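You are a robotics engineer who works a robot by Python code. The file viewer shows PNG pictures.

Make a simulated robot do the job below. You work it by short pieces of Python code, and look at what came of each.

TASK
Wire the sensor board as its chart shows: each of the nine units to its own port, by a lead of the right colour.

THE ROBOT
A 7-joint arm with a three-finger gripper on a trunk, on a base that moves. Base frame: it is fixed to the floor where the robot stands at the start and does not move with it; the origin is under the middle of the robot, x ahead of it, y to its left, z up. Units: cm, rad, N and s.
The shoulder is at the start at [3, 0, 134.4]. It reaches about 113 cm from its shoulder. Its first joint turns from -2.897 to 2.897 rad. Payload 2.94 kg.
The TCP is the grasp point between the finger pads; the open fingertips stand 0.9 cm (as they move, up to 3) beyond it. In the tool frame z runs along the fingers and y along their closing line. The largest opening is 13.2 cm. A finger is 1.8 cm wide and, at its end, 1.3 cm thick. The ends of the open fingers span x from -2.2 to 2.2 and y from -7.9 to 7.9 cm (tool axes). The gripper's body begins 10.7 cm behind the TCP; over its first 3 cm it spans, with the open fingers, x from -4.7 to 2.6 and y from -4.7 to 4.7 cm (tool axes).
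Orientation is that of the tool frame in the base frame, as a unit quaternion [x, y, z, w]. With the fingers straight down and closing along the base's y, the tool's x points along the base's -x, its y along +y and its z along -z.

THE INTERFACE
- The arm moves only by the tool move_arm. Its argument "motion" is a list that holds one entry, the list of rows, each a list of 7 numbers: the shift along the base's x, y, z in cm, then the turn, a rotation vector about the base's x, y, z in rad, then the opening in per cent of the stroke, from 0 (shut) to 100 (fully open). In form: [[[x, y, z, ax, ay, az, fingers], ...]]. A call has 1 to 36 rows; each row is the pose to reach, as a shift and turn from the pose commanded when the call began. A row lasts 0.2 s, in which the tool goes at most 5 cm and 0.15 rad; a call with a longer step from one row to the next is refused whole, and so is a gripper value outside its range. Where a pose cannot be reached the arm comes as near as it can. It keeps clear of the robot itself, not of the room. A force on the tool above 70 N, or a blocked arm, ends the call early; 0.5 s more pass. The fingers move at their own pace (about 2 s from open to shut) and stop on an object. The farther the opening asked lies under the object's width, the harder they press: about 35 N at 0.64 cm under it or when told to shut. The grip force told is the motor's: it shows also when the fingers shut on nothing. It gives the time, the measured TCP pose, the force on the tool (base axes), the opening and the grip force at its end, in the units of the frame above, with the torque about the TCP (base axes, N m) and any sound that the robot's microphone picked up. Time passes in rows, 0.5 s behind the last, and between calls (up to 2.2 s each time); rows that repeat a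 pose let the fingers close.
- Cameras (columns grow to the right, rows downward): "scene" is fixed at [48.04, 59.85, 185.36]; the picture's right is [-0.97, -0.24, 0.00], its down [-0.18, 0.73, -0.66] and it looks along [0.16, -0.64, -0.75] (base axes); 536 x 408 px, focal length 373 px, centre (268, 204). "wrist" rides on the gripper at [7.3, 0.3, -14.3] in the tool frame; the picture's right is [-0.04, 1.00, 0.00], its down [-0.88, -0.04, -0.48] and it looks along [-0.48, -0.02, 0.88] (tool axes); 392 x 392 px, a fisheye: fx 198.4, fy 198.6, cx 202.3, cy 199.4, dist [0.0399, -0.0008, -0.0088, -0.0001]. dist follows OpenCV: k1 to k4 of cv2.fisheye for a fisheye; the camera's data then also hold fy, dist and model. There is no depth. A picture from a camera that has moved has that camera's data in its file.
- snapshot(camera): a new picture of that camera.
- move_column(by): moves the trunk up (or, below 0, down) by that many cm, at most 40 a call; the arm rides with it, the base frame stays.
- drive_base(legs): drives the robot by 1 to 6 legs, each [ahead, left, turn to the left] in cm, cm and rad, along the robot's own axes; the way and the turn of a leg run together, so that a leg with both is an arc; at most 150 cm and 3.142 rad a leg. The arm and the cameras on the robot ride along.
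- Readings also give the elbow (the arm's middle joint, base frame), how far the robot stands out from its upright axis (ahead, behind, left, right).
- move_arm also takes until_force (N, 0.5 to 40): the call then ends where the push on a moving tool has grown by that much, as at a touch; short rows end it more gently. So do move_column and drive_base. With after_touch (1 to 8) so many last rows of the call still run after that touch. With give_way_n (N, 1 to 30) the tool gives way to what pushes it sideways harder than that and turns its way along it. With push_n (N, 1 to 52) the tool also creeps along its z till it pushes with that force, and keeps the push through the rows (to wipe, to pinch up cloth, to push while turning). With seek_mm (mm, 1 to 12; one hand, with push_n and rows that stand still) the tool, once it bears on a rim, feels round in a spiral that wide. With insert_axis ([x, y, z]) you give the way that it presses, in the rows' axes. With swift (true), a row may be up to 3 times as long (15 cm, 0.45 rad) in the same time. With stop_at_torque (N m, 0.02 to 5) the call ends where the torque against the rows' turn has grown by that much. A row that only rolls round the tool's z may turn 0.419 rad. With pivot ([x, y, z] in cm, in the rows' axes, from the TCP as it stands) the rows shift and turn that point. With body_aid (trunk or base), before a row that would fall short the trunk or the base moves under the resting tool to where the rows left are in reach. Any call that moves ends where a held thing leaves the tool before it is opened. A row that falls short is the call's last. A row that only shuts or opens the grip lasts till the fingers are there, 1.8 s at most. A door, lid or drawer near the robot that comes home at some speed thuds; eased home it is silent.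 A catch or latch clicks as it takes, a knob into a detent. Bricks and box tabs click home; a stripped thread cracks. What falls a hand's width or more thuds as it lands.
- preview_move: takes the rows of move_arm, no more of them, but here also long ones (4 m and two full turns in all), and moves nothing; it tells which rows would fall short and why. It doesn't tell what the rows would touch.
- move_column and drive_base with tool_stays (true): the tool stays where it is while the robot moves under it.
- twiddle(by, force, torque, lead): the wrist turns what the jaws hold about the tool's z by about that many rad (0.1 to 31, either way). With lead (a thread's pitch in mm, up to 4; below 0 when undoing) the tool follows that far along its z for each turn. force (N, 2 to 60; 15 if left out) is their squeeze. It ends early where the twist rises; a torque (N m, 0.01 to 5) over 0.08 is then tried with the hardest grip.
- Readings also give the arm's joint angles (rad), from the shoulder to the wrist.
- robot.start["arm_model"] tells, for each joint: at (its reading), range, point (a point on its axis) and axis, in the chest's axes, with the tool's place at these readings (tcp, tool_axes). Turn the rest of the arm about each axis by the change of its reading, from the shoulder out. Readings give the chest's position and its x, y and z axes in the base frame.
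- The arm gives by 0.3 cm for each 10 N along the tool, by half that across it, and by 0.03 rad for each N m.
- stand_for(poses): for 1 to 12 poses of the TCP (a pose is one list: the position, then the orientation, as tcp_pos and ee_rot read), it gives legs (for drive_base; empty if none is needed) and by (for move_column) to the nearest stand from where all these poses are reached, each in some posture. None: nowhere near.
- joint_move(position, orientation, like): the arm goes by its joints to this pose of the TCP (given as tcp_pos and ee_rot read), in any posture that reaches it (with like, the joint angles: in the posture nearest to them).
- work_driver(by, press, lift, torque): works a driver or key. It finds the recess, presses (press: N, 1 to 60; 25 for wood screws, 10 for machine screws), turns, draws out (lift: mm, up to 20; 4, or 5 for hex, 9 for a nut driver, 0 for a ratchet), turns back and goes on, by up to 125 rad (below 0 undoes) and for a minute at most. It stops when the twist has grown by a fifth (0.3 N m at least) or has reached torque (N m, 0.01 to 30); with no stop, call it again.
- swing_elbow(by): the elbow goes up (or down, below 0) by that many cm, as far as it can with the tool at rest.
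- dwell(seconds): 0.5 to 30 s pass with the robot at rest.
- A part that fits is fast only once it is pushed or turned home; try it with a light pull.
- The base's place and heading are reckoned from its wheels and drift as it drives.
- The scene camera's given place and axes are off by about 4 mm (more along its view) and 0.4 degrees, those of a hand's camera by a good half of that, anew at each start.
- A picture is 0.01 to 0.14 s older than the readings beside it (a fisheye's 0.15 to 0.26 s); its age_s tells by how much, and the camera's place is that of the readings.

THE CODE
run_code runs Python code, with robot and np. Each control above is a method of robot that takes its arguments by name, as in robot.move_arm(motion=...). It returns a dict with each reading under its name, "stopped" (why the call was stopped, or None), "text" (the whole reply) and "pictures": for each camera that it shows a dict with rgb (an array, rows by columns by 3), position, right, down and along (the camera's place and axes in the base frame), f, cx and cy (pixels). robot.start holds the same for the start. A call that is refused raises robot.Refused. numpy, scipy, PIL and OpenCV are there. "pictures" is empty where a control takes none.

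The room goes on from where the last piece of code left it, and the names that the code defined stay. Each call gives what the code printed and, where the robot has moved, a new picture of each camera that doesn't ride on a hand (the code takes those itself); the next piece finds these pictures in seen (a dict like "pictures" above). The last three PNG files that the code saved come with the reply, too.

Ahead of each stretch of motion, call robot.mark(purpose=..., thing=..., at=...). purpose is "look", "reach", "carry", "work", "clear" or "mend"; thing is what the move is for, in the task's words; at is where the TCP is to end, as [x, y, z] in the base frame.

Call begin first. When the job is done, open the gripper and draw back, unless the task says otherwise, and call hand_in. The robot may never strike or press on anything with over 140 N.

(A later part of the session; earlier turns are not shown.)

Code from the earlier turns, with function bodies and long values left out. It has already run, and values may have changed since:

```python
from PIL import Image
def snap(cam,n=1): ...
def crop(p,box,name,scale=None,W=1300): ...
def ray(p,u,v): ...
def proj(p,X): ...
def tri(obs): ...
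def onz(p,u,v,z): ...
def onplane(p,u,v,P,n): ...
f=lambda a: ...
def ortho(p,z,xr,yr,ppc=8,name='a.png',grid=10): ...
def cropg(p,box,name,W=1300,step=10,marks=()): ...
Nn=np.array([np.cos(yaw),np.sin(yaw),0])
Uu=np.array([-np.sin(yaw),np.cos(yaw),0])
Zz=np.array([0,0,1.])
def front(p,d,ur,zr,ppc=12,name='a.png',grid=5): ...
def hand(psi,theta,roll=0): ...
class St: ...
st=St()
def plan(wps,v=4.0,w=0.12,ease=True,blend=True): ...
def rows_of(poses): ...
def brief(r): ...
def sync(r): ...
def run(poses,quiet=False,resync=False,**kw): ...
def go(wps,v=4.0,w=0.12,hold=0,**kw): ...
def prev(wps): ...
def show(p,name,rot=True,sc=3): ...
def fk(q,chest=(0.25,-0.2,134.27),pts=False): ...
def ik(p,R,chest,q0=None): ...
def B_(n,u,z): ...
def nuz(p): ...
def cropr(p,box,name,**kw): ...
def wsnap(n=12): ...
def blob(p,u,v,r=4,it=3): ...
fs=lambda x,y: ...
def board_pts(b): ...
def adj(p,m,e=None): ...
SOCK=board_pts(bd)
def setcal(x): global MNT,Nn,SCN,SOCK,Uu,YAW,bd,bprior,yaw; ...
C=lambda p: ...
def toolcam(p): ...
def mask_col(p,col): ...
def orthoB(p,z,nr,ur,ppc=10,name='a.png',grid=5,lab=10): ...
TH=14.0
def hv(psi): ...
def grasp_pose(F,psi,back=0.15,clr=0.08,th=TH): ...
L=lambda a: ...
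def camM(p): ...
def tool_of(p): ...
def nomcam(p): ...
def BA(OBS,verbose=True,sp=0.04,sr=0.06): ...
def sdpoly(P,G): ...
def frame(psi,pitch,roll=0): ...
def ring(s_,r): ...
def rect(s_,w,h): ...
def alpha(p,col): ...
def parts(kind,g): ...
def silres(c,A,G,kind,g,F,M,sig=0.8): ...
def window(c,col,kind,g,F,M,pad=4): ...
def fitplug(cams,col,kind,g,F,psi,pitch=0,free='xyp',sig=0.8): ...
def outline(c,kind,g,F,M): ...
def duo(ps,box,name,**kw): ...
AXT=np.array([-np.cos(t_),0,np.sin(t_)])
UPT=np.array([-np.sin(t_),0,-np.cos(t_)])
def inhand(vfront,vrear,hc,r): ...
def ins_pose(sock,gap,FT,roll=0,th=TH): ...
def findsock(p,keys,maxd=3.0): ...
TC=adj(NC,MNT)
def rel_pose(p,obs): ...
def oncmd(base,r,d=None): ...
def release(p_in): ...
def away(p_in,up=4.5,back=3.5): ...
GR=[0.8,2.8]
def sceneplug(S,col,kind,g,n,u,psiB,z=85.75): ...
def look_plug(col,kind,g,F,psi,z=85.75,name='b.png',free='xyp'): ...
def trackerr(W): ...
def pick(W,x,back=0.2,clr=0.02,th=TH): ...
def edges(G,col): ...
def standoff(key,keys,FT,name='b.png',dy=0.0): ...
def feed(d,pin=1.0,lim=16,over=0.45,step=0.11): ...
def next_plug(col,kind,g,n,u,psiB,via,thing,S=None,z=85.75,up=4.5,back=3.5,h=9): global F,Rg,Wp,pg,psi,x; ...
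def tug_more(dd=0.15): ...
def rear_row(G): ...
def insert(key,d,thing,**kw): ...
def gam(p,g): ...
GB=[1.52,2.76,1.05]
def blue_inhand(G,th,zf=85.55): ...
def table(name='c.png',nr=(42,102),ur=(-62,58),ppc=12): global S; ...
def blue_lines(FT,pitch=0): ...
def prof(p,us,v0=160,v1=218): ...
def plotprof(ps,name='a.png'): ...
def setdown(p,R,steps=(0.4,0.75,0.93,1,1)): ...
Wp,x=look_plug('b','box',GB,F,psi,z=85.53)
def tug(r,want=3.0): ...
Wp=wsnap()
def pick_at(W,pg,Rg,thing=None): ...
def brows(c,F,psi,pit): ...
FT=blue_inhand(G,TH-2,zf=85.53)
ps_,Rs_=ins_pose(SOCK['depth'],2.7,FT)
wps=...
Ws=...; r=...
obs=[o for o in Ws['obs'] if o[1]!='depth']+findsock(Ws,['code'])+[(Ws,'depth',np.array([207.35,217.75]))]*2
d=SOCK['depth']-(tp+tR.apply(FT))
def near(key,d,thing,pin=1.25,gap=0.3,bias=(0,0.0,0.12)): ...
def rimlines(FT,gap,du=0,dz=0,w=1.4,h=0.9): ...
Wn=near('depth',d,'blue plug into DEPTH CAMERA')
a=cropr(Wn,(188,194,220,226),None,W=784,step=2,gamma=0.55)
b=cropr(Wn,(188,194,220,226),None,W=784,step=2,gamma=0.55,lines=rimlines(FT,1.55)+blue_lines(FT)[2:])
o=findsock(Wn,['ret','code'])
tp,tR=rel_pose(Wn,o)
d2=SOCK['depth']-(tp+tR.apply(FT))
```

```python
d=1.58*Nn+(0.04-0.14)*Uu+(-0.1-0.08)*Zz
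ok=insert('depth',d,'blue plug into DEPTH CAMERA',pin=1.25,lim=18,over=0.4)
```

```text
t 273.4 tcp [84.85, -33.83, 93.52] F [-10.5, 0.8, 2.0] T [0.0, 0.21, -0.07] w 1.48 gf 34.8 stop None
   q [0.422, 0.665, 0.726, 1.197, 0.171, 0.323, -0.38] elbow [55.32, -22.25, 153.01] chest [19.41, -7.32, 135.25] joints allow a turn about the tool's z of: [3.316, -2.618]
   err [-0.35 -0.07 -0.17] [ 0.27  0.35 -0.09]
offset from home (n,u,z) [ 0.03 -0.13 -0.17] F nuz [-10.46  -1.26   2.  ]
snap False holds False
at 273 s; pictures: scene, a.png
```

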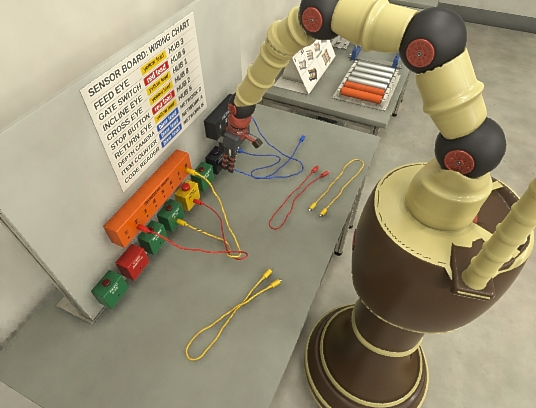

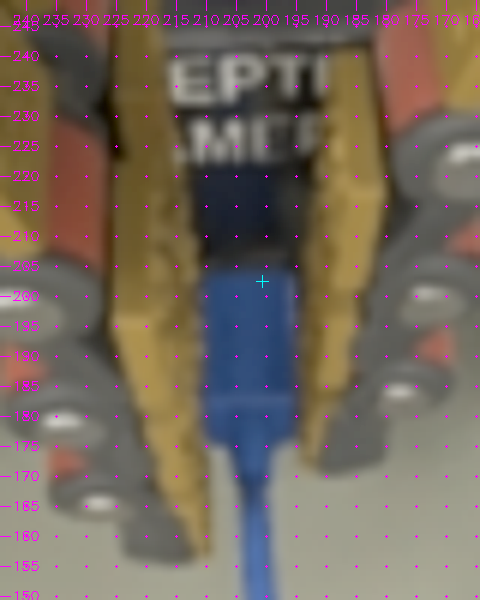

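```python
def push_more(dd=0.35,lim=10,lat=np.zeros(3)):
    p0=st.p.copy(); n=int(np.ceil(dd/0.11))
    r=run([(p0+(dd*Nn+lat)*k/n,st.R,0) for k in range(1,n+1)],until_force=lim)
    if r['stopped']: st.p=oncmd(st.base,r); st.R=st.Rk
    print('offset from home (n,u,z)',nuz(np.array(r['tcp_pos'])-st.full),'F nuz',nuz(r['force']))
    return r
r=push_more(0.33)
if 'snap' in r['text']:
    ok=tug(r); print(ok)
Wg=wsnap(); cropr(Wg,(165,150,245,250),'a.png',step=5,W=600,gamma=0.7)
```

```text
t 274.3 tcp [85.25, -33.97, 93.51] F [-10.4, -0.3, 1.0] T [-0.03, 0.24, -0.1] w 1.48 gf 34.4 stop None
   q [0.422, 0.672, 0.723, 1.189, 0.168, 0.328, -0.377] elbow [55.58, -21.99, 152.59] chest [19.47, -7.24, 135.32] joints allow a turn about the tool's z of: [3.316, -2.618] | heard: snap
   err [-0.28 -0.14 -0.18] [ 0.27  0.35 -0.09]
offset from home (n,u,z) [ 0.45 -0.19 -0.18] F nuz [-10.14  -2.32   1.  ]
pull force (n,u,z) [ 1.   -1.   -3.76] moved [-0.02  0.01 -0.03] []
False
at 275 s; pictures: scene, a.png
```

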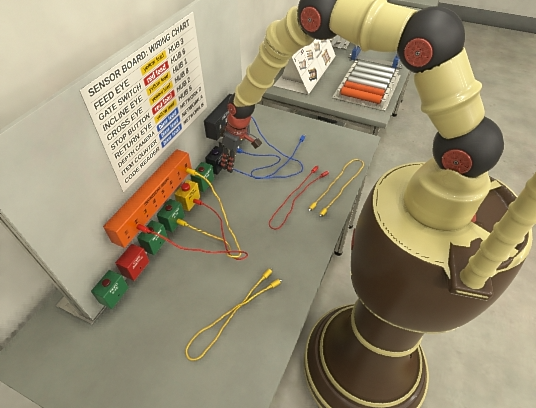

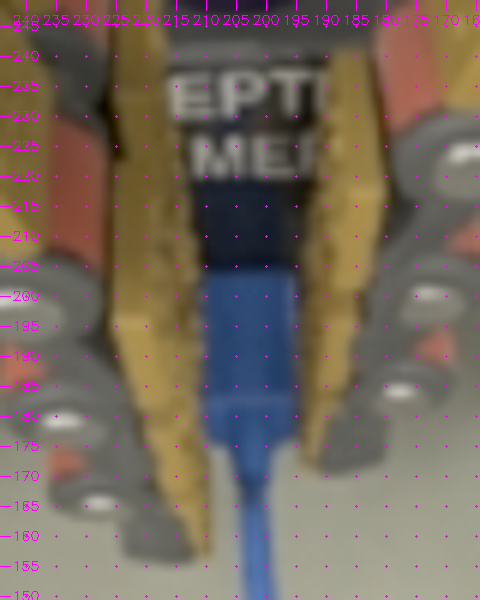

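```python
h0=st.p.copy()
ok=tug_more(0.07); print(ok)
if ok:
    st.home=h0+0.02*Nn-0.08*Zz
    S=snap('scene')
    robot.mark(purpose='clear',thing='blue plug in DEPTH CAMERA',at=L(st.home+4.5*Zz-3.5*Nn))
    release(st.home)
    next_plug('b','box',GB,74.5,-51.5,-90,[(77,-20,110,-15),(73,-36,110,-60),(74,-47,103,-85)],'free plug of the ITEM COUNTER lead',S=S,z=85.53,h=8)
```

```text
pull force (n,u,z) [ 5.44  0.22 -5.12] moved [-0.01 -0.01  0.  ] []
True
scene fit [ 74.39 -51.28  85.53] -88.53861736854746 0.094
every row is in reach
t 281.7 tcp [63.53, -61.97, 96.29] F [0.7, 0.0, 0.9] T [-0.03, -0.03, 0.01] w 2.68 gf 0.1 stop None
   q [0.85, 0.639, 0.744, 1.122, -0.394, 0.513, 1.222] elbow [45.67, -34.2, 153.49] chest [19.55, -7.61, 135.2] joints allow a turn about the tool's z of: [1.745, -4.189]
   err [ 0.02 -0.2  -0.06] [0.08 0.19 0.01]
wrist fit [ 74.48 -51.08  85.53] heading -88.5 pitch 0.0 [1.52 2.76 1.05] rms 0.088 moved [0.09 0.2  0.  ]
at 282 s; pictures: scene, b.png
```

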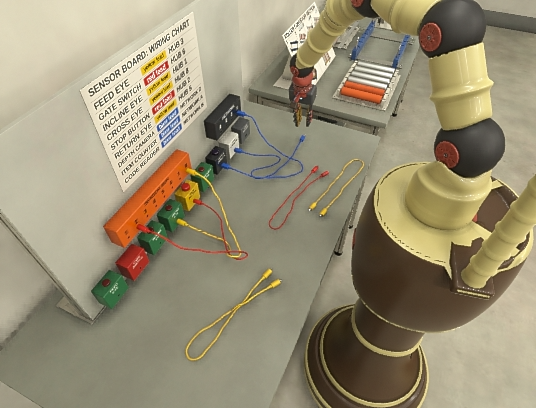

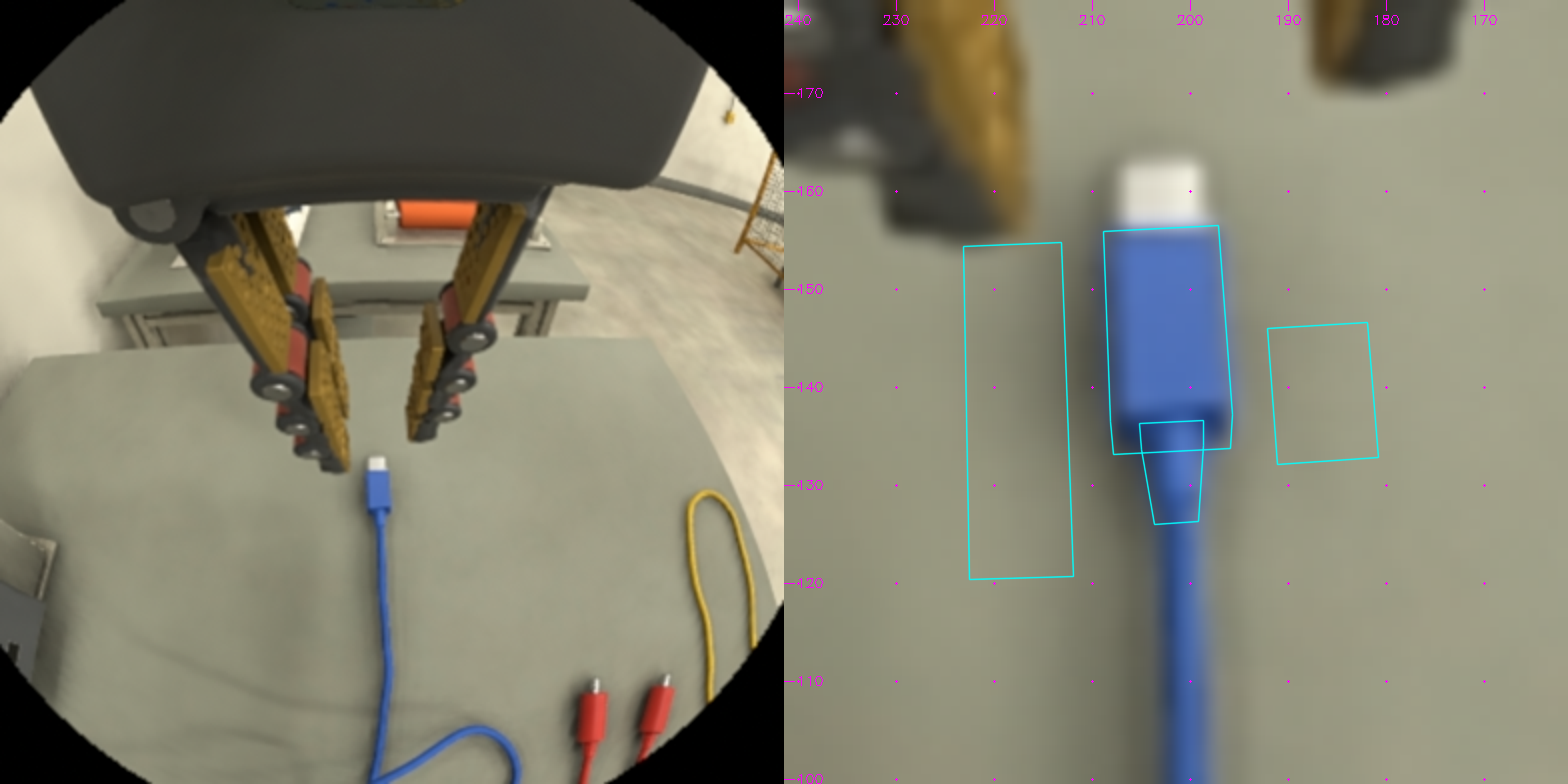

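```python
x2,e=fitplug([C(Wp)],'b','box',GB,x[:3],x[3],pitch=-1,free='xyp')
G=pick(Wp,x2,back=0.2,clr=0.02,th=TH-1)
FT=blue_inhand(G,TH-1,zf=85.53)
a=cropr(G,(170,155,235,220),None,W=784,step=5,lines=blue_lines(FT),gamma=0.8); b=cropr(G,(170,155,235,220),None,W=784,step=5,gamma=0.8)
Image.fromarray(np.hstack([a,b])).save('b.png')
```

```text
t 285.0 tcp [63.77, -61.54, 88.29] F [1.3, 0.2, 2.7] T [-0.01, -0.04, -0.01] w 1.48 gf 34.6 stop None
   q [0.848, 0.791, 0.759, 1.026, -0.417, 0.445, 1.267] elbow [47.33, -36.04, 147.74] chest [19.56, -7.59, 135.2] mean force: [0.7, 0.57, 3.44] | joints allow a turn about the tool's z of: [1.745, -4.363]
   err [ 0.12 -0.21 -0.06] [-0.31 -0.22 -0.26]
tcp z 88.29340069291882 wanted [ 63.63 -61.63  88.34]
front edge row (colour) [203.84]
front centre [-2.53  0.    3.42] s 3.2802104739897535 h -2.7100690919148884
at 285 s; pictures: scene, b.png
```

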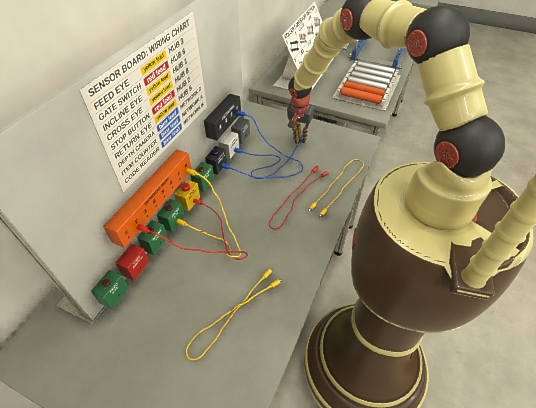

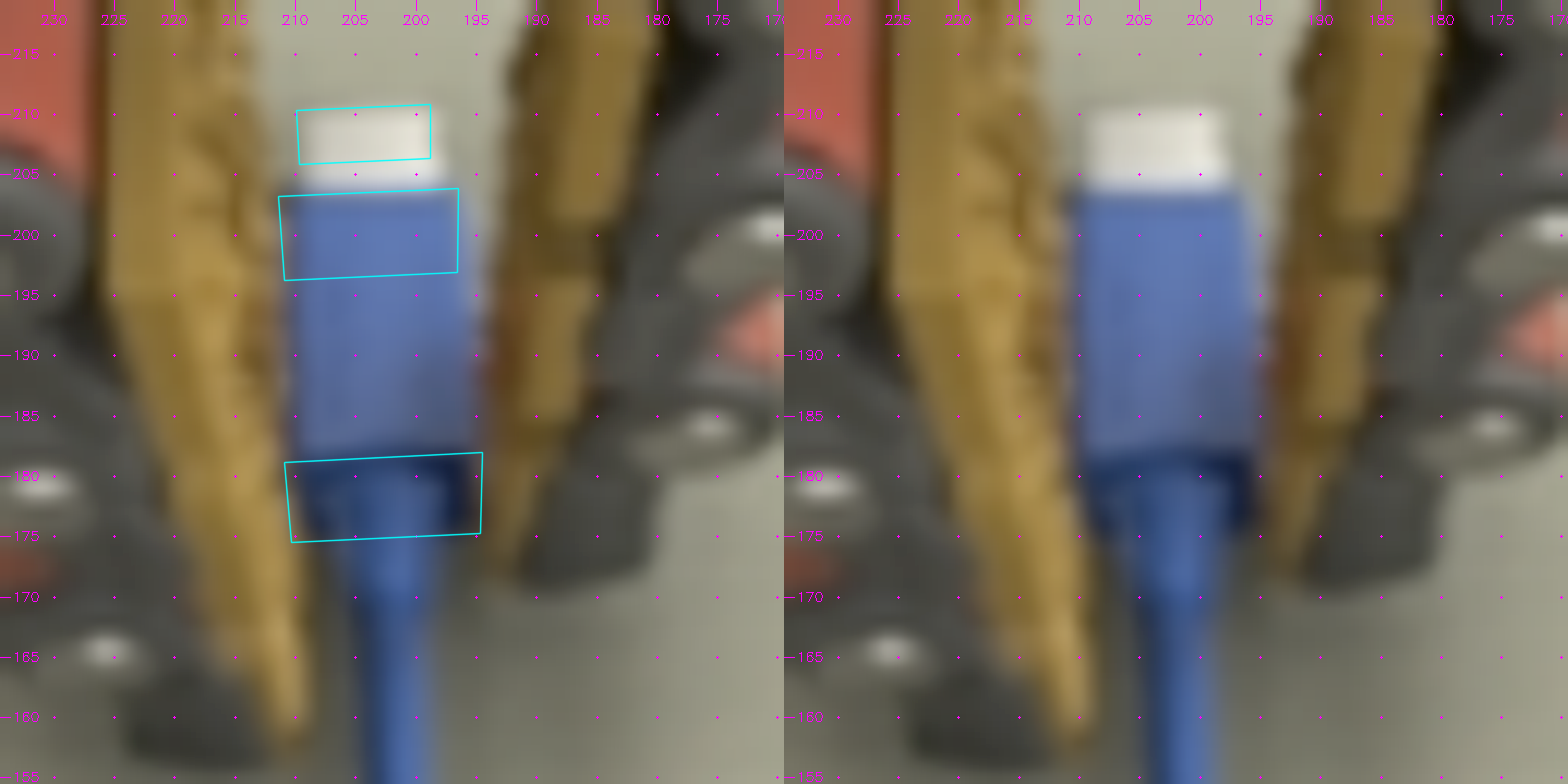

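```python
ps_,Rs_=ins_pose(SOCK['NA'],2.4,FT); ps_=ps_+0.2*Uu+0.2*Zz
wps=[(st.p+[0,0,8],hand(YAW-85,14),0),(B_(73,-42,107),hand(YAW-55,14),0),(B_(75,-29,111),hand(YAW-20,14),0),(ps_-5*Nn+0.5*Zz,Rs_,0),(ps_,Rs_,0)]
r=prev(wps)
if 'every row' in r['text']:
    robot.mark(purpose='carry',thing='blue lead to NETWORK A',at=L(ps_+2.4*Nn))
    r=go(wps,v=3.8,w=0.13)
    Ws,d=standoff('NA',['NB','NC'],FT)
    edges(Ws,'b'); table()
    a=cropr(Ws,(188,196,220,228),None,W=784,step=2,gamma=0.55); b=cropr(Ws,(188,196,220,228),None,W=784,step=2,gamma=0.55,lines=rimlines(FT,nuz(d)[0])+blue_lines(FT)[2:])
    Image.fromarray(np.hstack([a,b])).save('a.png')
```

```text
every row is in reach
t 289.1 tcp [82.59, -35.51, 107.54] F [-0.1, 0.0, -0.5] T [-0.01, 0.02, 0.0] w 1.48 gf 35.0 stop None
   q [0.466, 0.401, 0.667, 1.381, 0.15, 0.452, -0.396] elbow [49.4, -20.82, 162.82] chest [19.57, -7.18, 135.41] joints allow a turn about the tool's z of: [3.316, -2.618]
   err [ 0.18 -0.34 -0.24] [-0.12 -0.07 -0.13]
   NB not found [170.11 215.98] [177.57 213.68]
   NC [136.51 218.28] [0.28 1.16]
socket minus plug front (n,u,z) [2.28 0.17 0.07] tool err [ 0.11 -0.36 -0.28] [-0.16 -0.16 -0.15]
front edge row (colour) [203.84]
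at 289 s; pictures: scene, b.png, c.png, a.png
```

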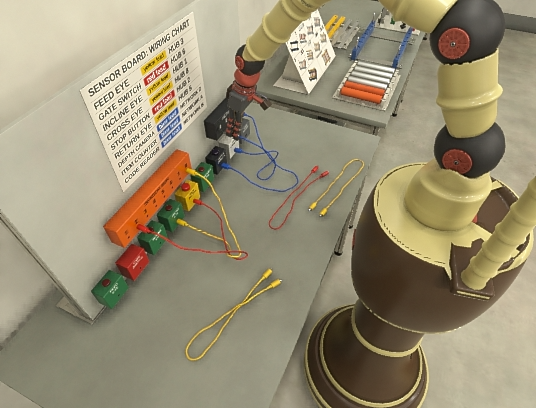

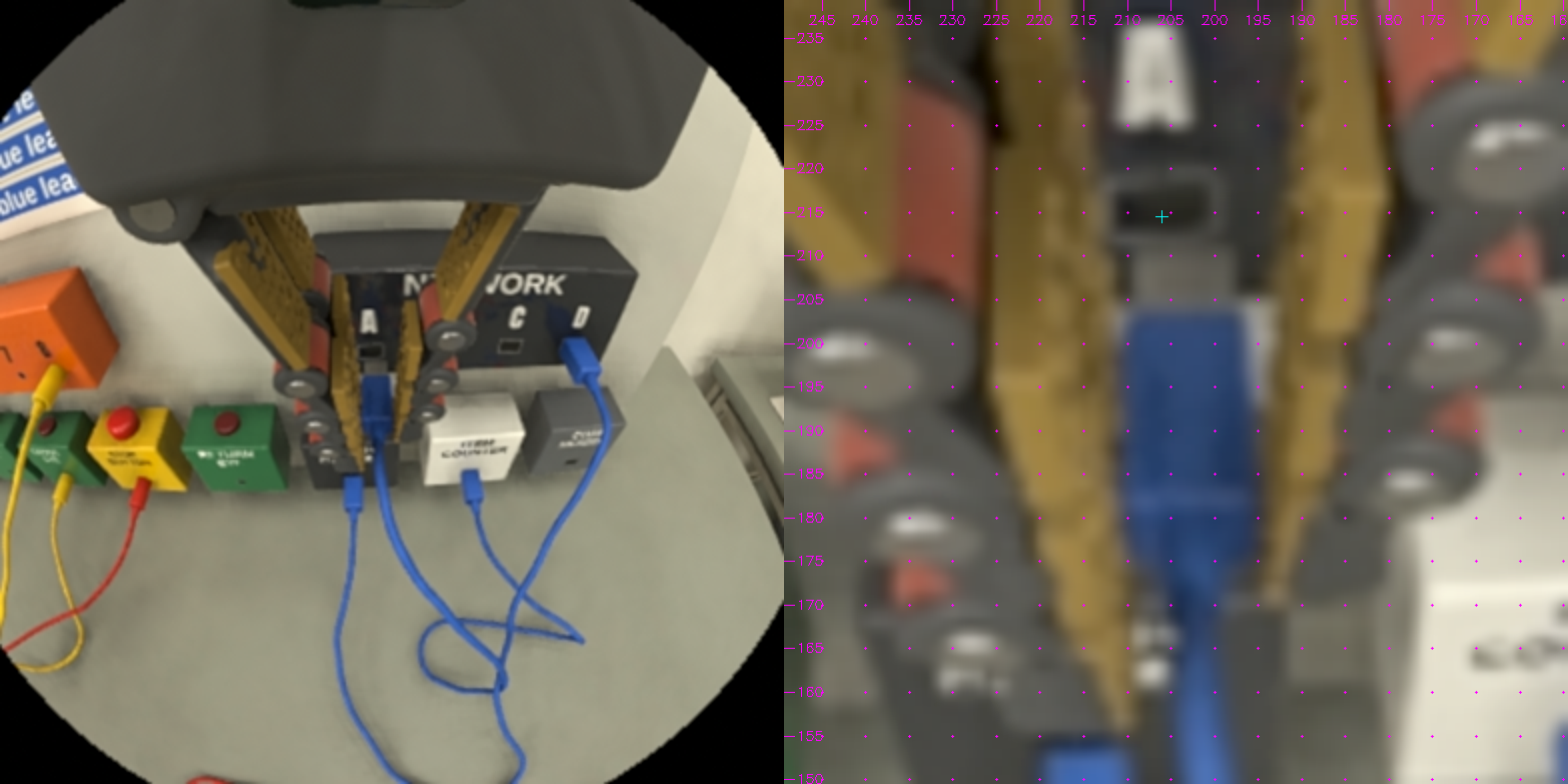

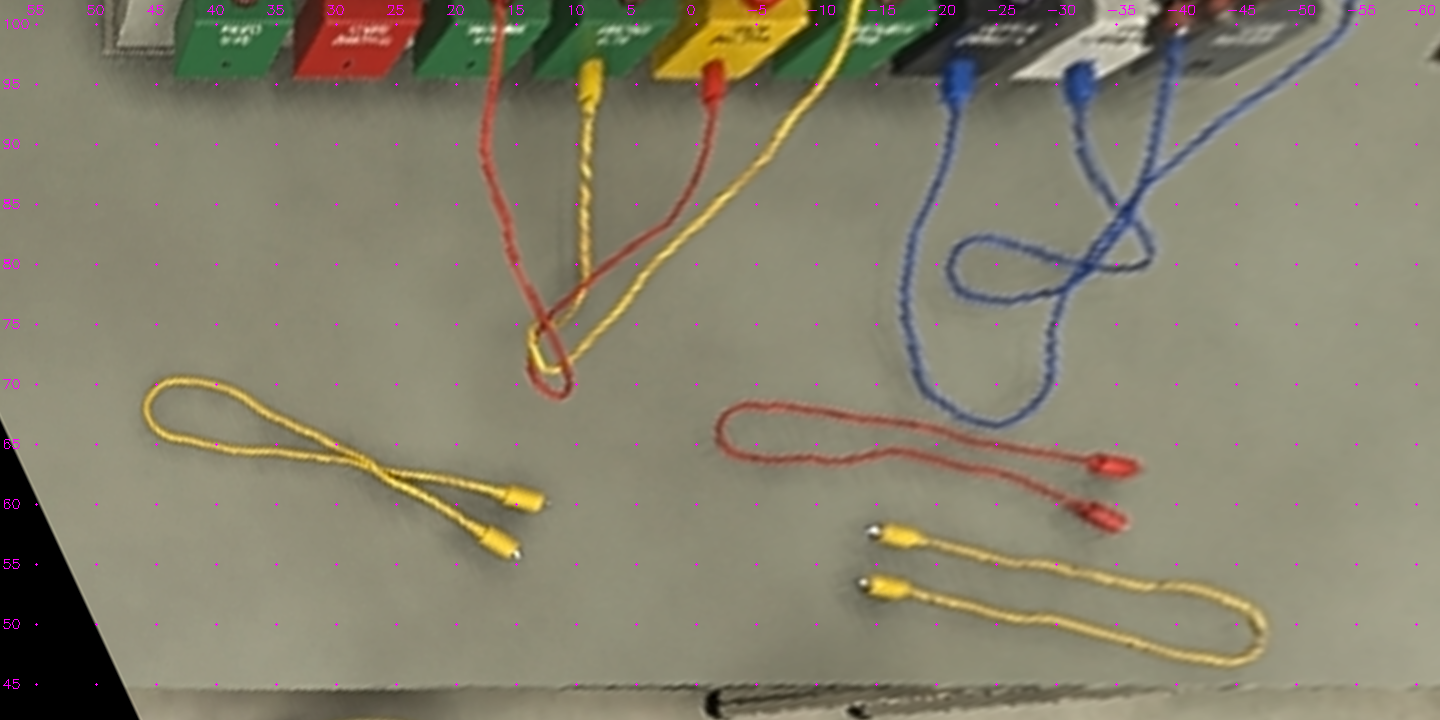

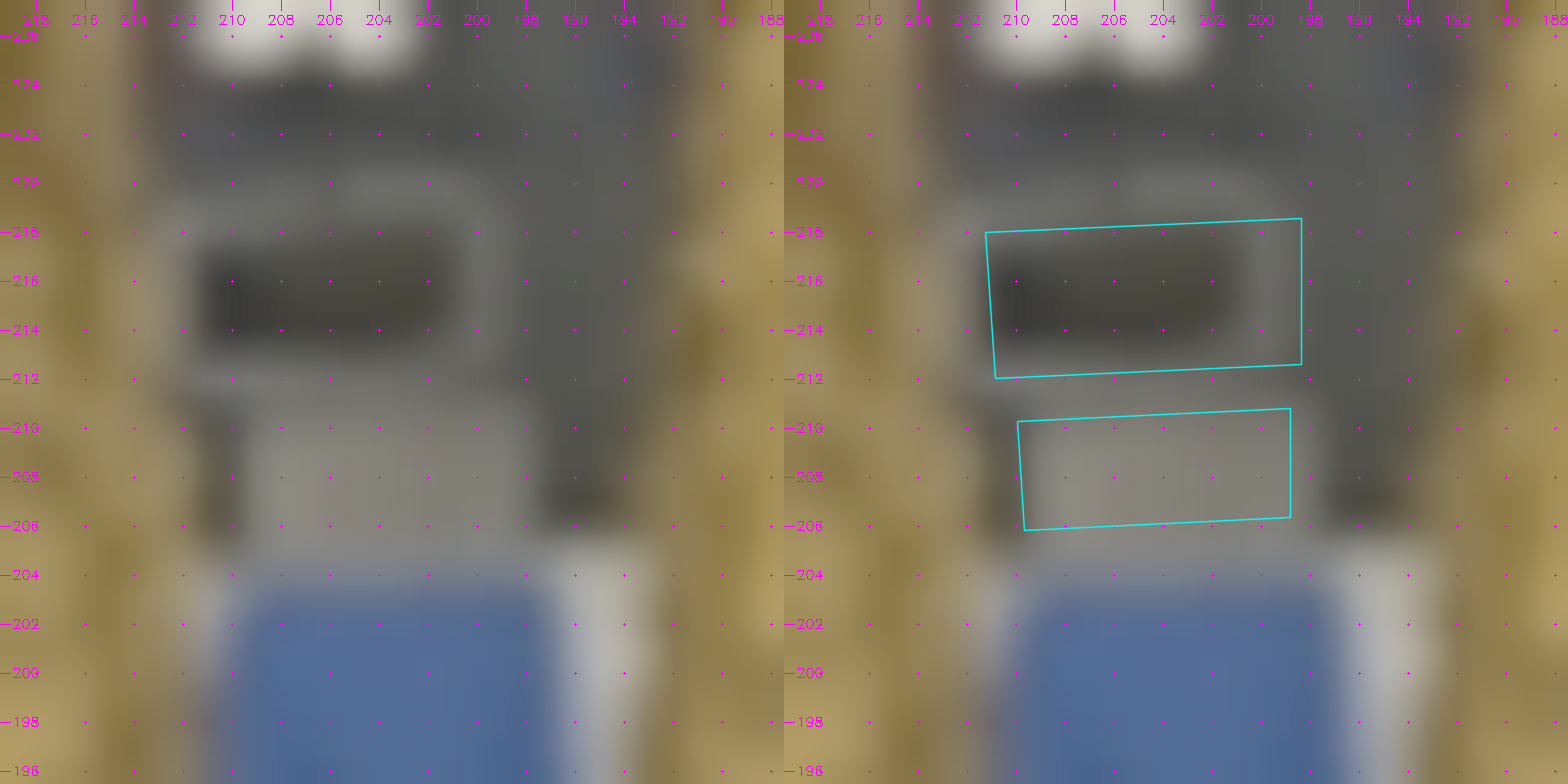

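```python
Wn=near('NA',2.28*Nn+0.17*Uu+0.08*Zz,'blue plug into NETWORK A',bias=(0,0,0))
def nearview(Wn,key,keys,FT):
    o=findsock(Wn,keys); tp,tR=rel_pose(Wn,o); d2=SOCK[key]-(tp+tR.apply(FT)); print('socket-plug',nuz(d2),'tool err',nuz(tp-st.p),'reading',nuz(Wn['tcp']-st.p),nuz(tool_of(Wn)[0]-st.p))
    a=cropr(Wn,(188,194,220,226),None,W=784,step=2,gamma=0.55); b=cropr(Wn,(188,194,220,226),None,W=784,step=2,gamma=0.55,lines=rimlines(FT,nuz(d2)[0])+blue_lines(FT)[2:])
    Image.fromarray(np.hstack([a,b])).save('b.png'); return d2
d2=nearview(Wn,'NA',['NC'],FT)
```

```text
NC [133.69 213.35] [1.01 0.27]
socket-plug [ 1.64 -0.03 -0.1 ] tool err [ 0.01 -0.31 -0.2 ] reading [ 0.06 -0.29 -0.22] [ 0.06 -0.21 -0.2 ]
at 290 s; pictures: scene, b.png
```

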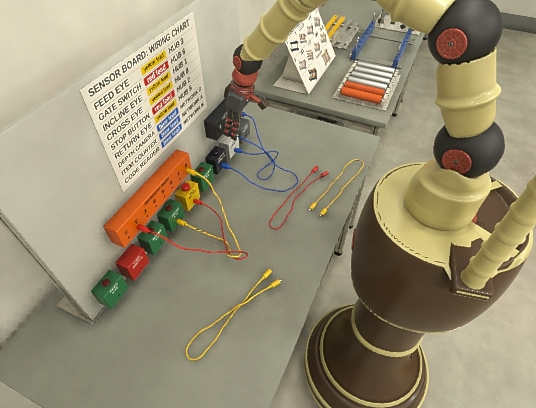

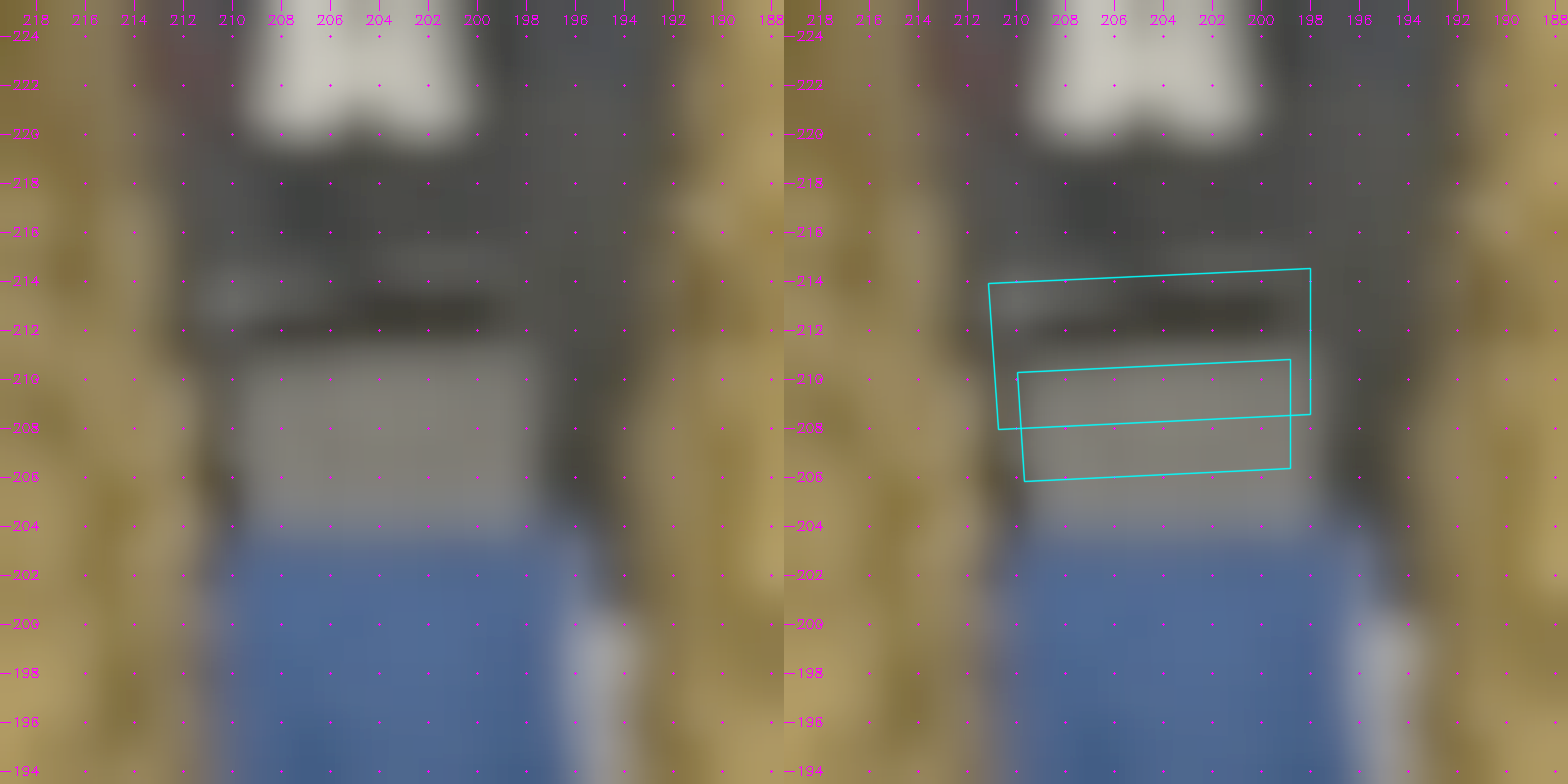

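```python
def insert(key,d,thing,want=5.0,**kw):
    robot.mark(purpose='work',thing=thing,at=L(st.p+d))
    r=feed(d,**kw); snapd='snap' in r['text'] or 'click' in r['text']
    if not snapd and not r['stopped'] and -nuz(r['force'])[0]<14:
        r=push_more(0.3); snapd='snap' in r['text'] or 'click' in r['text']
    ok=False
    if snapd: ok=tug(r,want=want)
    Wg=wsnap(); cropr(Wg,(165,150,245,250),'a.png',step=5,W=600,marks=[proj(C(Wg),SOCK[key])],gamma=0.7)
    print('snap',snapd,'holds',ok); return ok
d=1.62*Nn+(0.02-0.14)*Uu+(-0.01-0.08)*Zz
ok=insert('NA',d,'blue plug into NETWORK A',pin=1.25,lim=18,over=0.6)
```

```text
t 294.4 tcp [84.82, -35.54, 107.65] F [-12.0, 2.0, 3.0] T [-0.02, 0.16, -0.01] w 1.49 gf 34.8 stop None
   q [0.449, 0.468, 0.63, 1.309, 0.119, 0.506, -0.351] elbow [50.86, -21.04, 161.95] chest [19.35, -7.24, 135.38] joints allow a turn about the tool's z of: [3.316, -2.618] | heard: snap
   err [-0.5   0.01 -0.2 ] [ 0.04  0.37 -0.12]
offset from home (n,u,z) [ 0.09 -0.09 -0.2 ] F nuz [-12.16  -0.37   3.  ]
pull force (n,u,z) [-0.01 -0.74 -0.74] moved [-0.03 -0.01 -0.05] []
snap True holds False
at 296 s; pictures: scene, a.png
```

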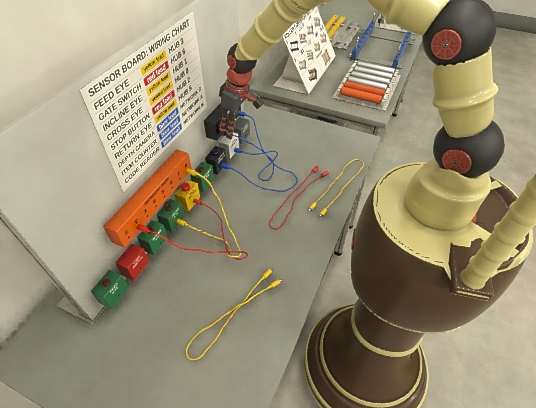

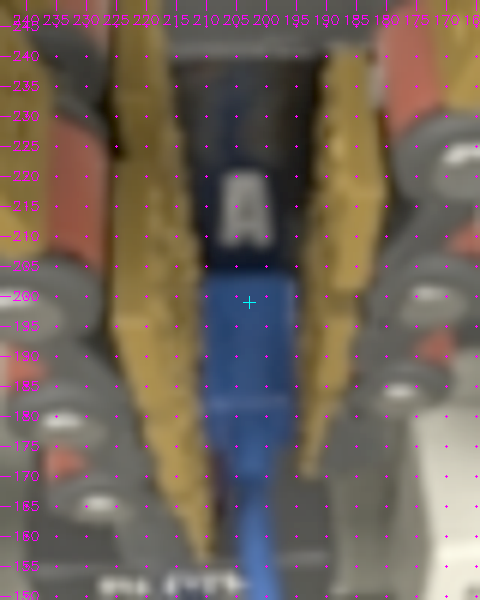

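```python
h0=st.p.copy()
ok=tug_more(0.1); print(ok)
if ok:
    st.home=h0-0.02*Zz
    S=snap('scene')
    robot.mark(purpose='clear',thing='blue plug in NETWORK A',at=L(st.home+4.5*Zz-3.5*Nn))
    release(st.home)
    next_plug('r','round',GR,63.1,-36.6,-95,[(75,-24,112,-35),(65,-32,104,-85)],'plug of the red lead (for GATE SWITCH)',S=S,z=85.75,h=8)
```

```text
pull force (n,u,z) [ 6.68 -1.8  -3.38] moved [-0.01 -0.07  0.04] []
True
scene fit [ 62.84 -35.74  85.75] -101.47749925440093 0.088
every row is in reach
t 301.6 tcp [55.59, -44.52, 96.38] F [-0.1, 1.0, 0.4] T [0.0, -0.01, 0.02] w 2.69 gf 0.0 stop None
   q [0.712, 0.188, 1.148, 1.382, -0.625, 0.412, 1.826] elbow [42.38, -24.72, 158.39] chest [19.28, -7.23, 135.26] joints allow a turn about the tool's z of: [1.396, -5.411]
   err [-0.27 -0.04  0.03] [-0.2   0.25  0.31]
wrist fit [ 62.94 -35.52  85.75] heading -102.3 pitch 0.0 [0.8 2.8] rms 0.081 moved [0.1  0.22 0.  ]
at 302 s; pictures: scene, b.png
```

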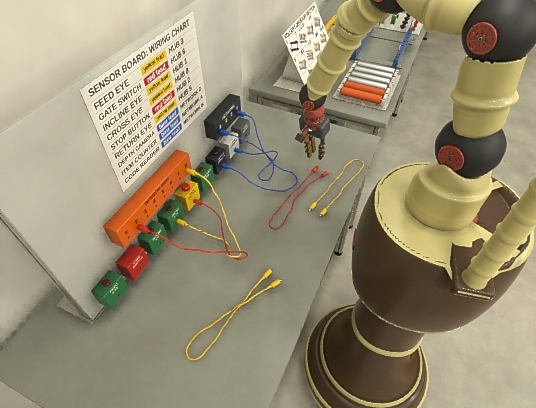

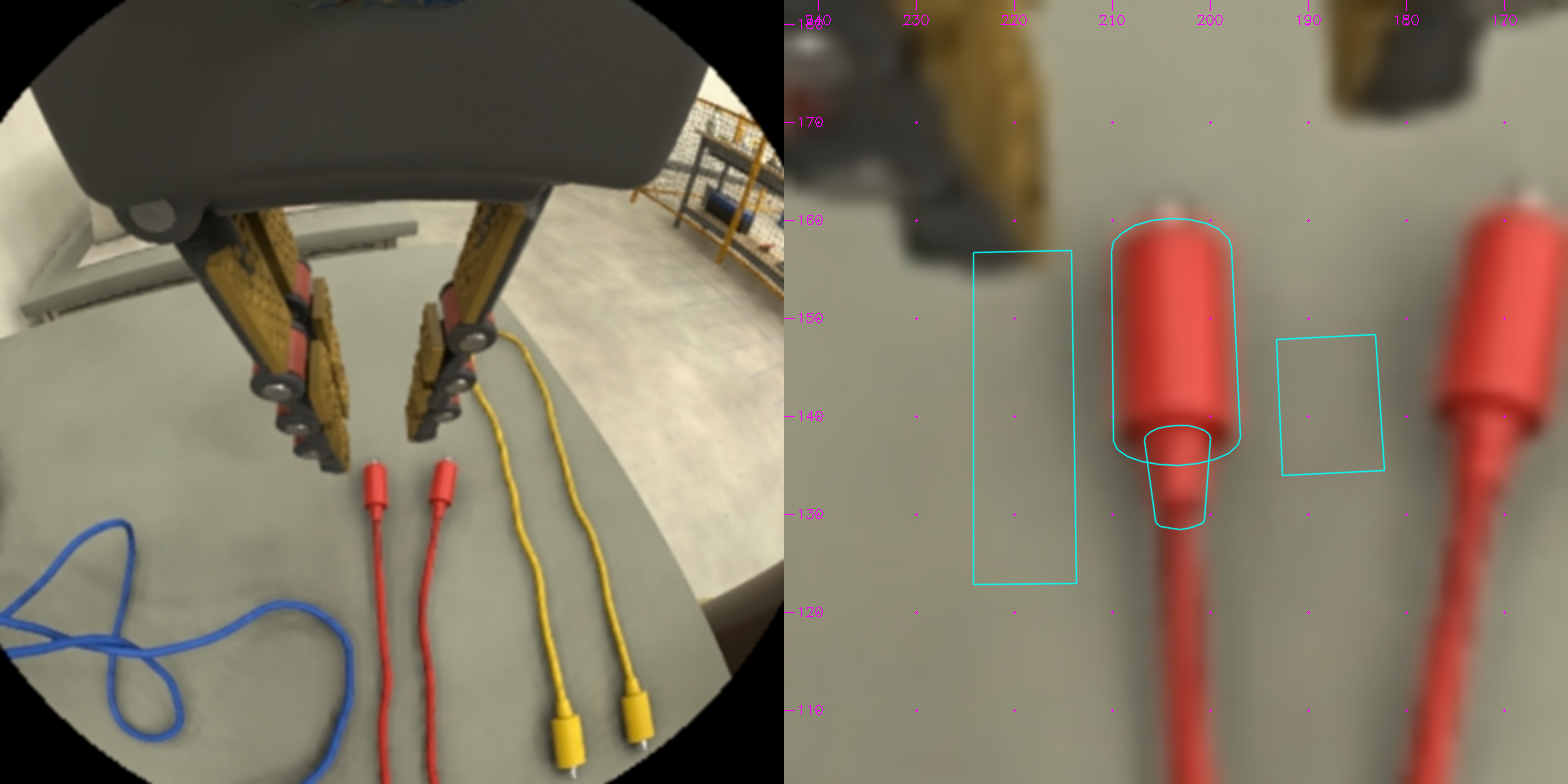

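```python
c=C(Wp); M=frame(x[3],0); print(proj(c,x[:3]+np.array([[0,0,.75],[-2.8,0,.75],[-2.8,0,-.75],[1.0,0,0.15]])@M.T)[:,1].round(1))
xx,e=fitplug([c],'r','round',GR,x[:3],x[3],pitch=0,free='xypt'); print(xx[4],e)
G=pick(Wp,x,back=0.25,clr=0.02)
v=edges(G,'r'); FT=inhand(v,rear_row(G),85.75-0.5*(G['ztcp']+88.33),0.75); print(FT)
cropr(G,(170,155,235,220),'b.png',W=784,step=5,gamma=0.8)
```

```text
[160.  140.2 135.2 164.1]
-8.04119342614332 0.07969999578651416
t 304.5 tcp [56.19, -44.58, 88.29] F [1.5, -0.5, 2.0] T [-0.04, -0.09, 0.01] w 1.47 gf 34.7 stop None
   q [0.707, 0.353, 1.232, 1.213, -0.745, 0.349, 1.981] elbow [44.67, -26.88, 152.09] chest [19.37, -7.37, 135.44] mean force: [0.85, -0.4, 3.23] | joints allow a turn about the tool's z of: [1.222, -5.76]
   err [ 0.02 -0.27 -0.11] [-0.37 -0.1  -0.02]
tcp z 88.25530001512553 wanted [ 56.06 -44.26  88.37]
front edge row (colour) [205.04]
top front [-2.58 -0.1   2.49] s 3.11 top rear s 0.23 finger corner s 2.84
[-2.4   0.    3.22]
at 305 s; pictures: scene, b.png
```

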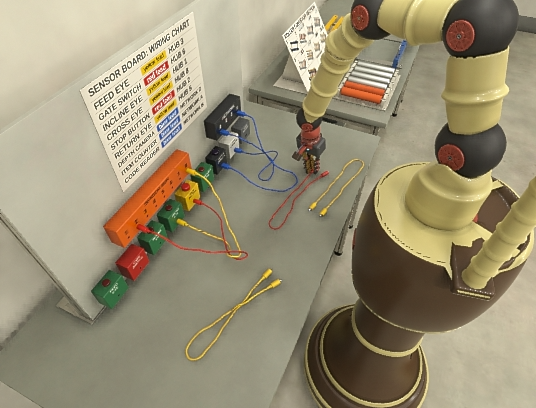

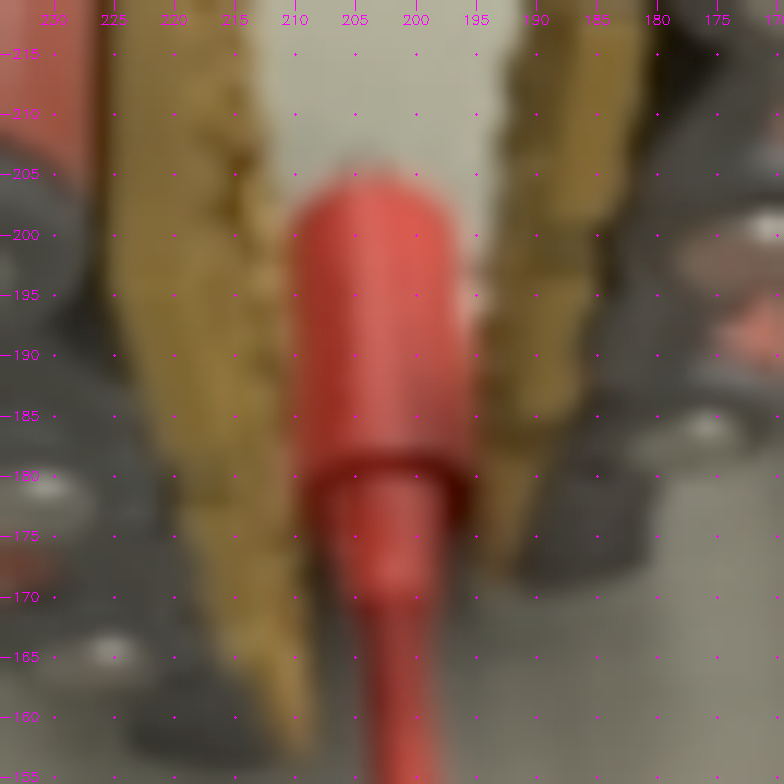

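```python
ps_,Rs_=ins_pose(SOCK['gate'],2.4,FT,roll=-12)
print(nuz(Rs_.apply([0,0,-14])))
wps=[(st.p+[0,0,7],hand(YAW-98,14),0),(B_(62,-18,114),hand(YAW-60,14),0),(B_(63,10,121),hand(YAW-20,14),0),(B_(67,35,113),hand(YAW,14,-6),0),(B_(77,37,101),hand(YAW,14,-12),0),(ps_-3.5*Nn+0.6*Zz+0.6*Uu,Rs_,0),(ps_,Rs_,0)]
r=prev(wps)
if 'every row' in r['text']:
    robot.mark(purpose='carry',thing='red lead to GATE SWITCH',at=L(ps_+2.4*Nn))
    r=go(wps,v=4.2,w=0.13)
    Ws,d=standoff('gate',['feed','gate','incl'],FT)
    edges(Ws,'r'); table()
```

```text
[-3.39  2.82 13.29]
every row is in reach
t 310.8 tcp [92.15, 13.95, 93.23] F [-0.1, 0.0, -0.6] T [0.01, -0.01, 0.01] w 1.47 gf 34.9 stop None
   q [-0.403, 0.876, 0.599, 0.958, -0.511, 0.679, 0.974] elbow [58.36, 8.46, 147.91] chest [19.72, -6.52, 135.46] joints allow a turn about the tool's z of: [2.094, -4.014]
   err [-0.16 -0.05 -0.15] [-0.21 -0.06 -0.16]
   feed [293.15 227.79] [-0.35  1.46]
   gate [205.24 218.88] [-0.93  1.28]
   incl [127.79 209.14] [-1.48  0.94]
socket minus plug front (n,u,z) [2.51 0.09 0.31] tool err [-0.11 -0.06 -0.32] [-0.38 -0.05 -0.25]
front edge row (colour) [202.6]
at 311 s; pictures: scene, b.png, c.png
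```

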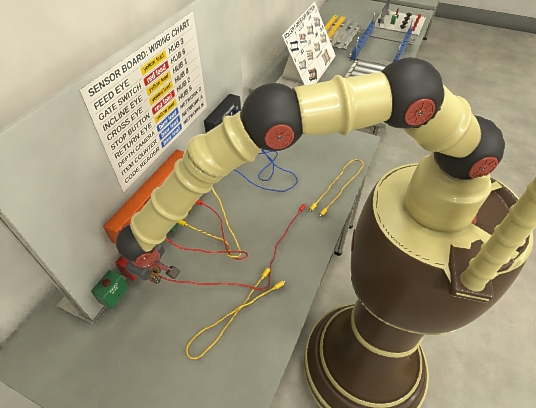

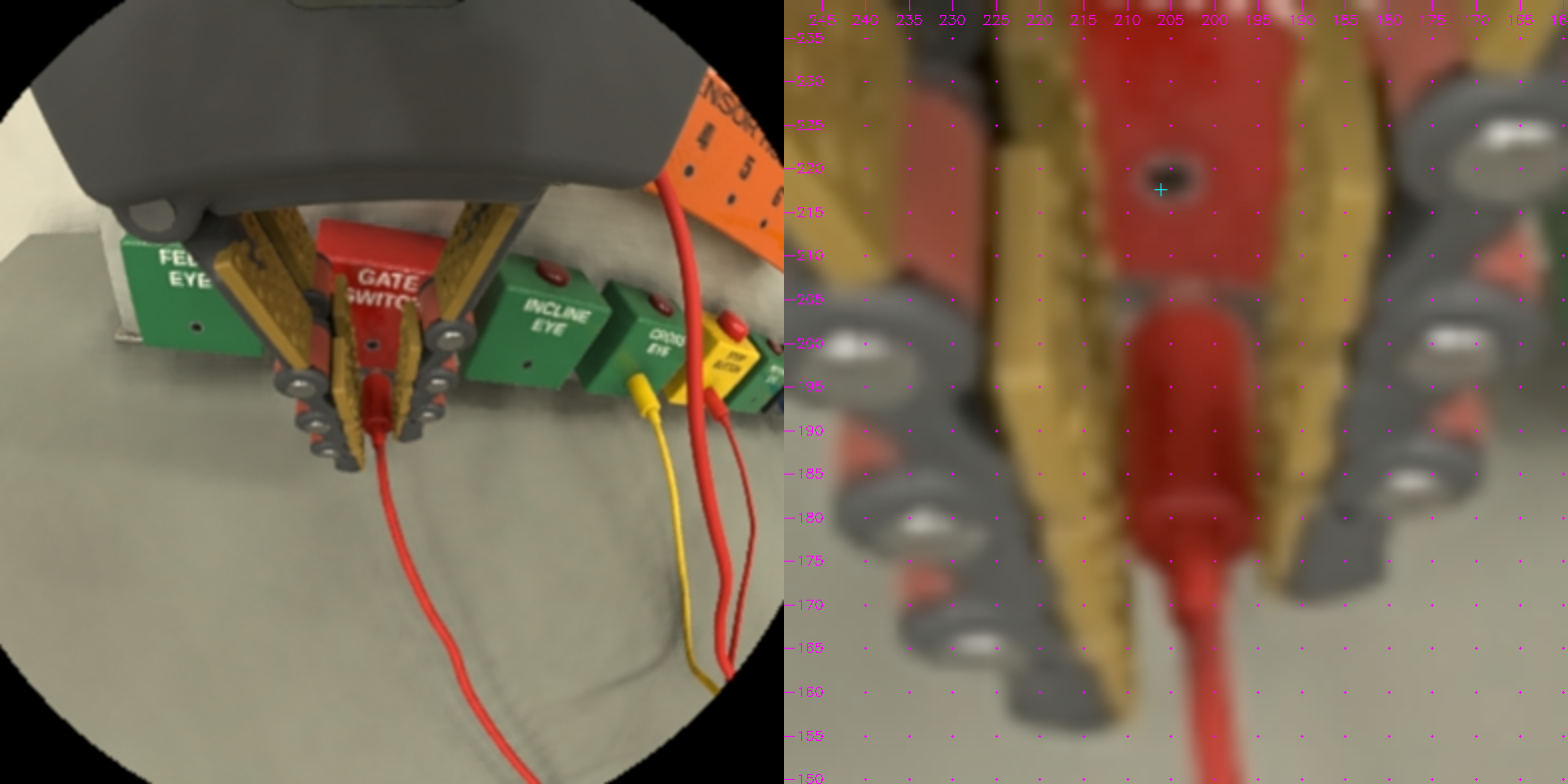

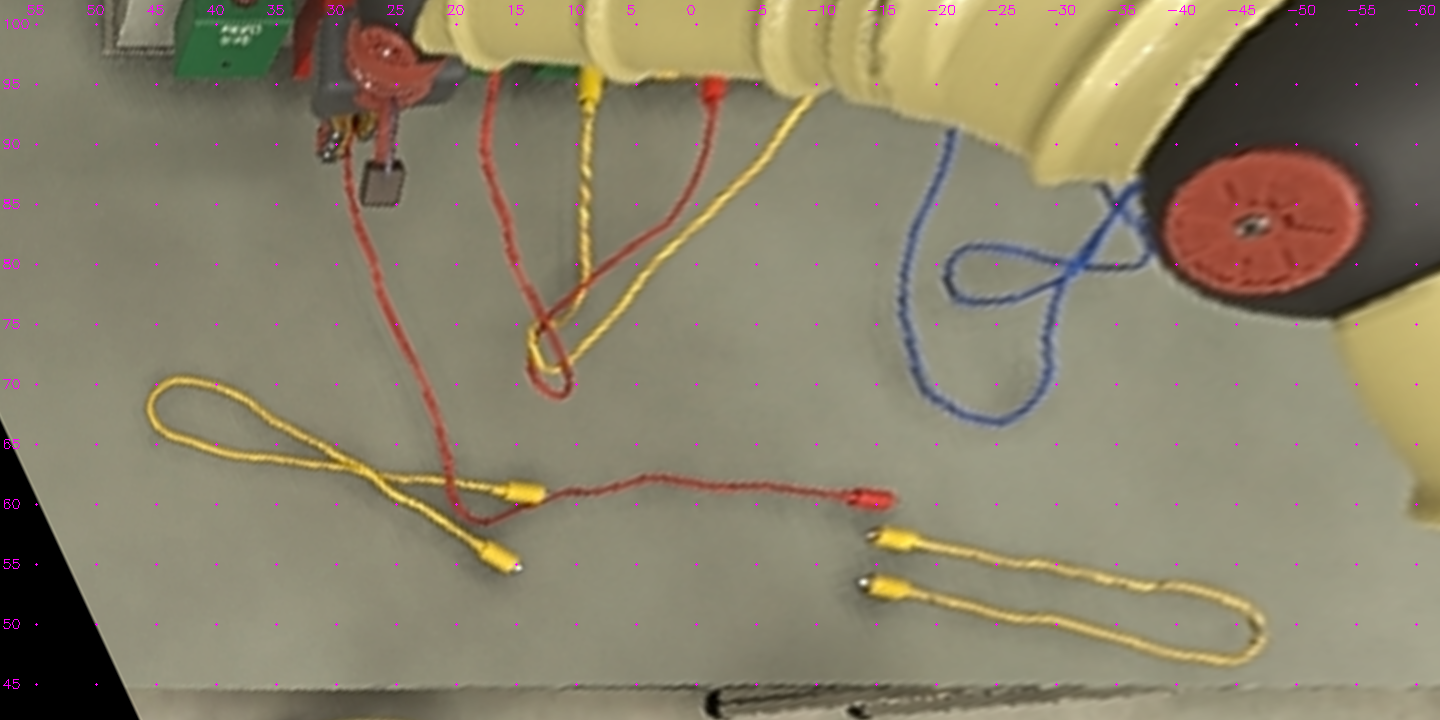

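```python
ok=insert('gate',d-0.03*Uu-0.05*Zz,'red plug into GATE SWITCH',pin=1.0,lim=16,over=0.5,want=6.0)
```

```text
t 314.6 tcp [94.76, 13.69, 93.54] F [-12.9, 1.6, 1.8] T [0.02, 0.31, -0.07] w 1.45 gf 34.7 stop None
   q [-0.384, 0.955, 0.532, 0.883, -0.466, 0.742, 0.899] elbow [59.7, 8.29, 145.97] chest [19.6, -6.57, 135.36] joints allow a turn about the tool's z of: [2.094, -3.84] | heard: snap
   err [-0.44  0.05 -0.18] [-0.47  0.64 -0.38]
offset from home (n,u,z) [-0.05 -0.03 -0.18] F nuz [-12.96  -0.94   1.8 ]
pull force (n,u,z) [ 3.52 -2.79 -2.42] moved [-0.04 -0.01 -0.04] []
snap True holds True
at 316 s; pictures: scene, a.png
```

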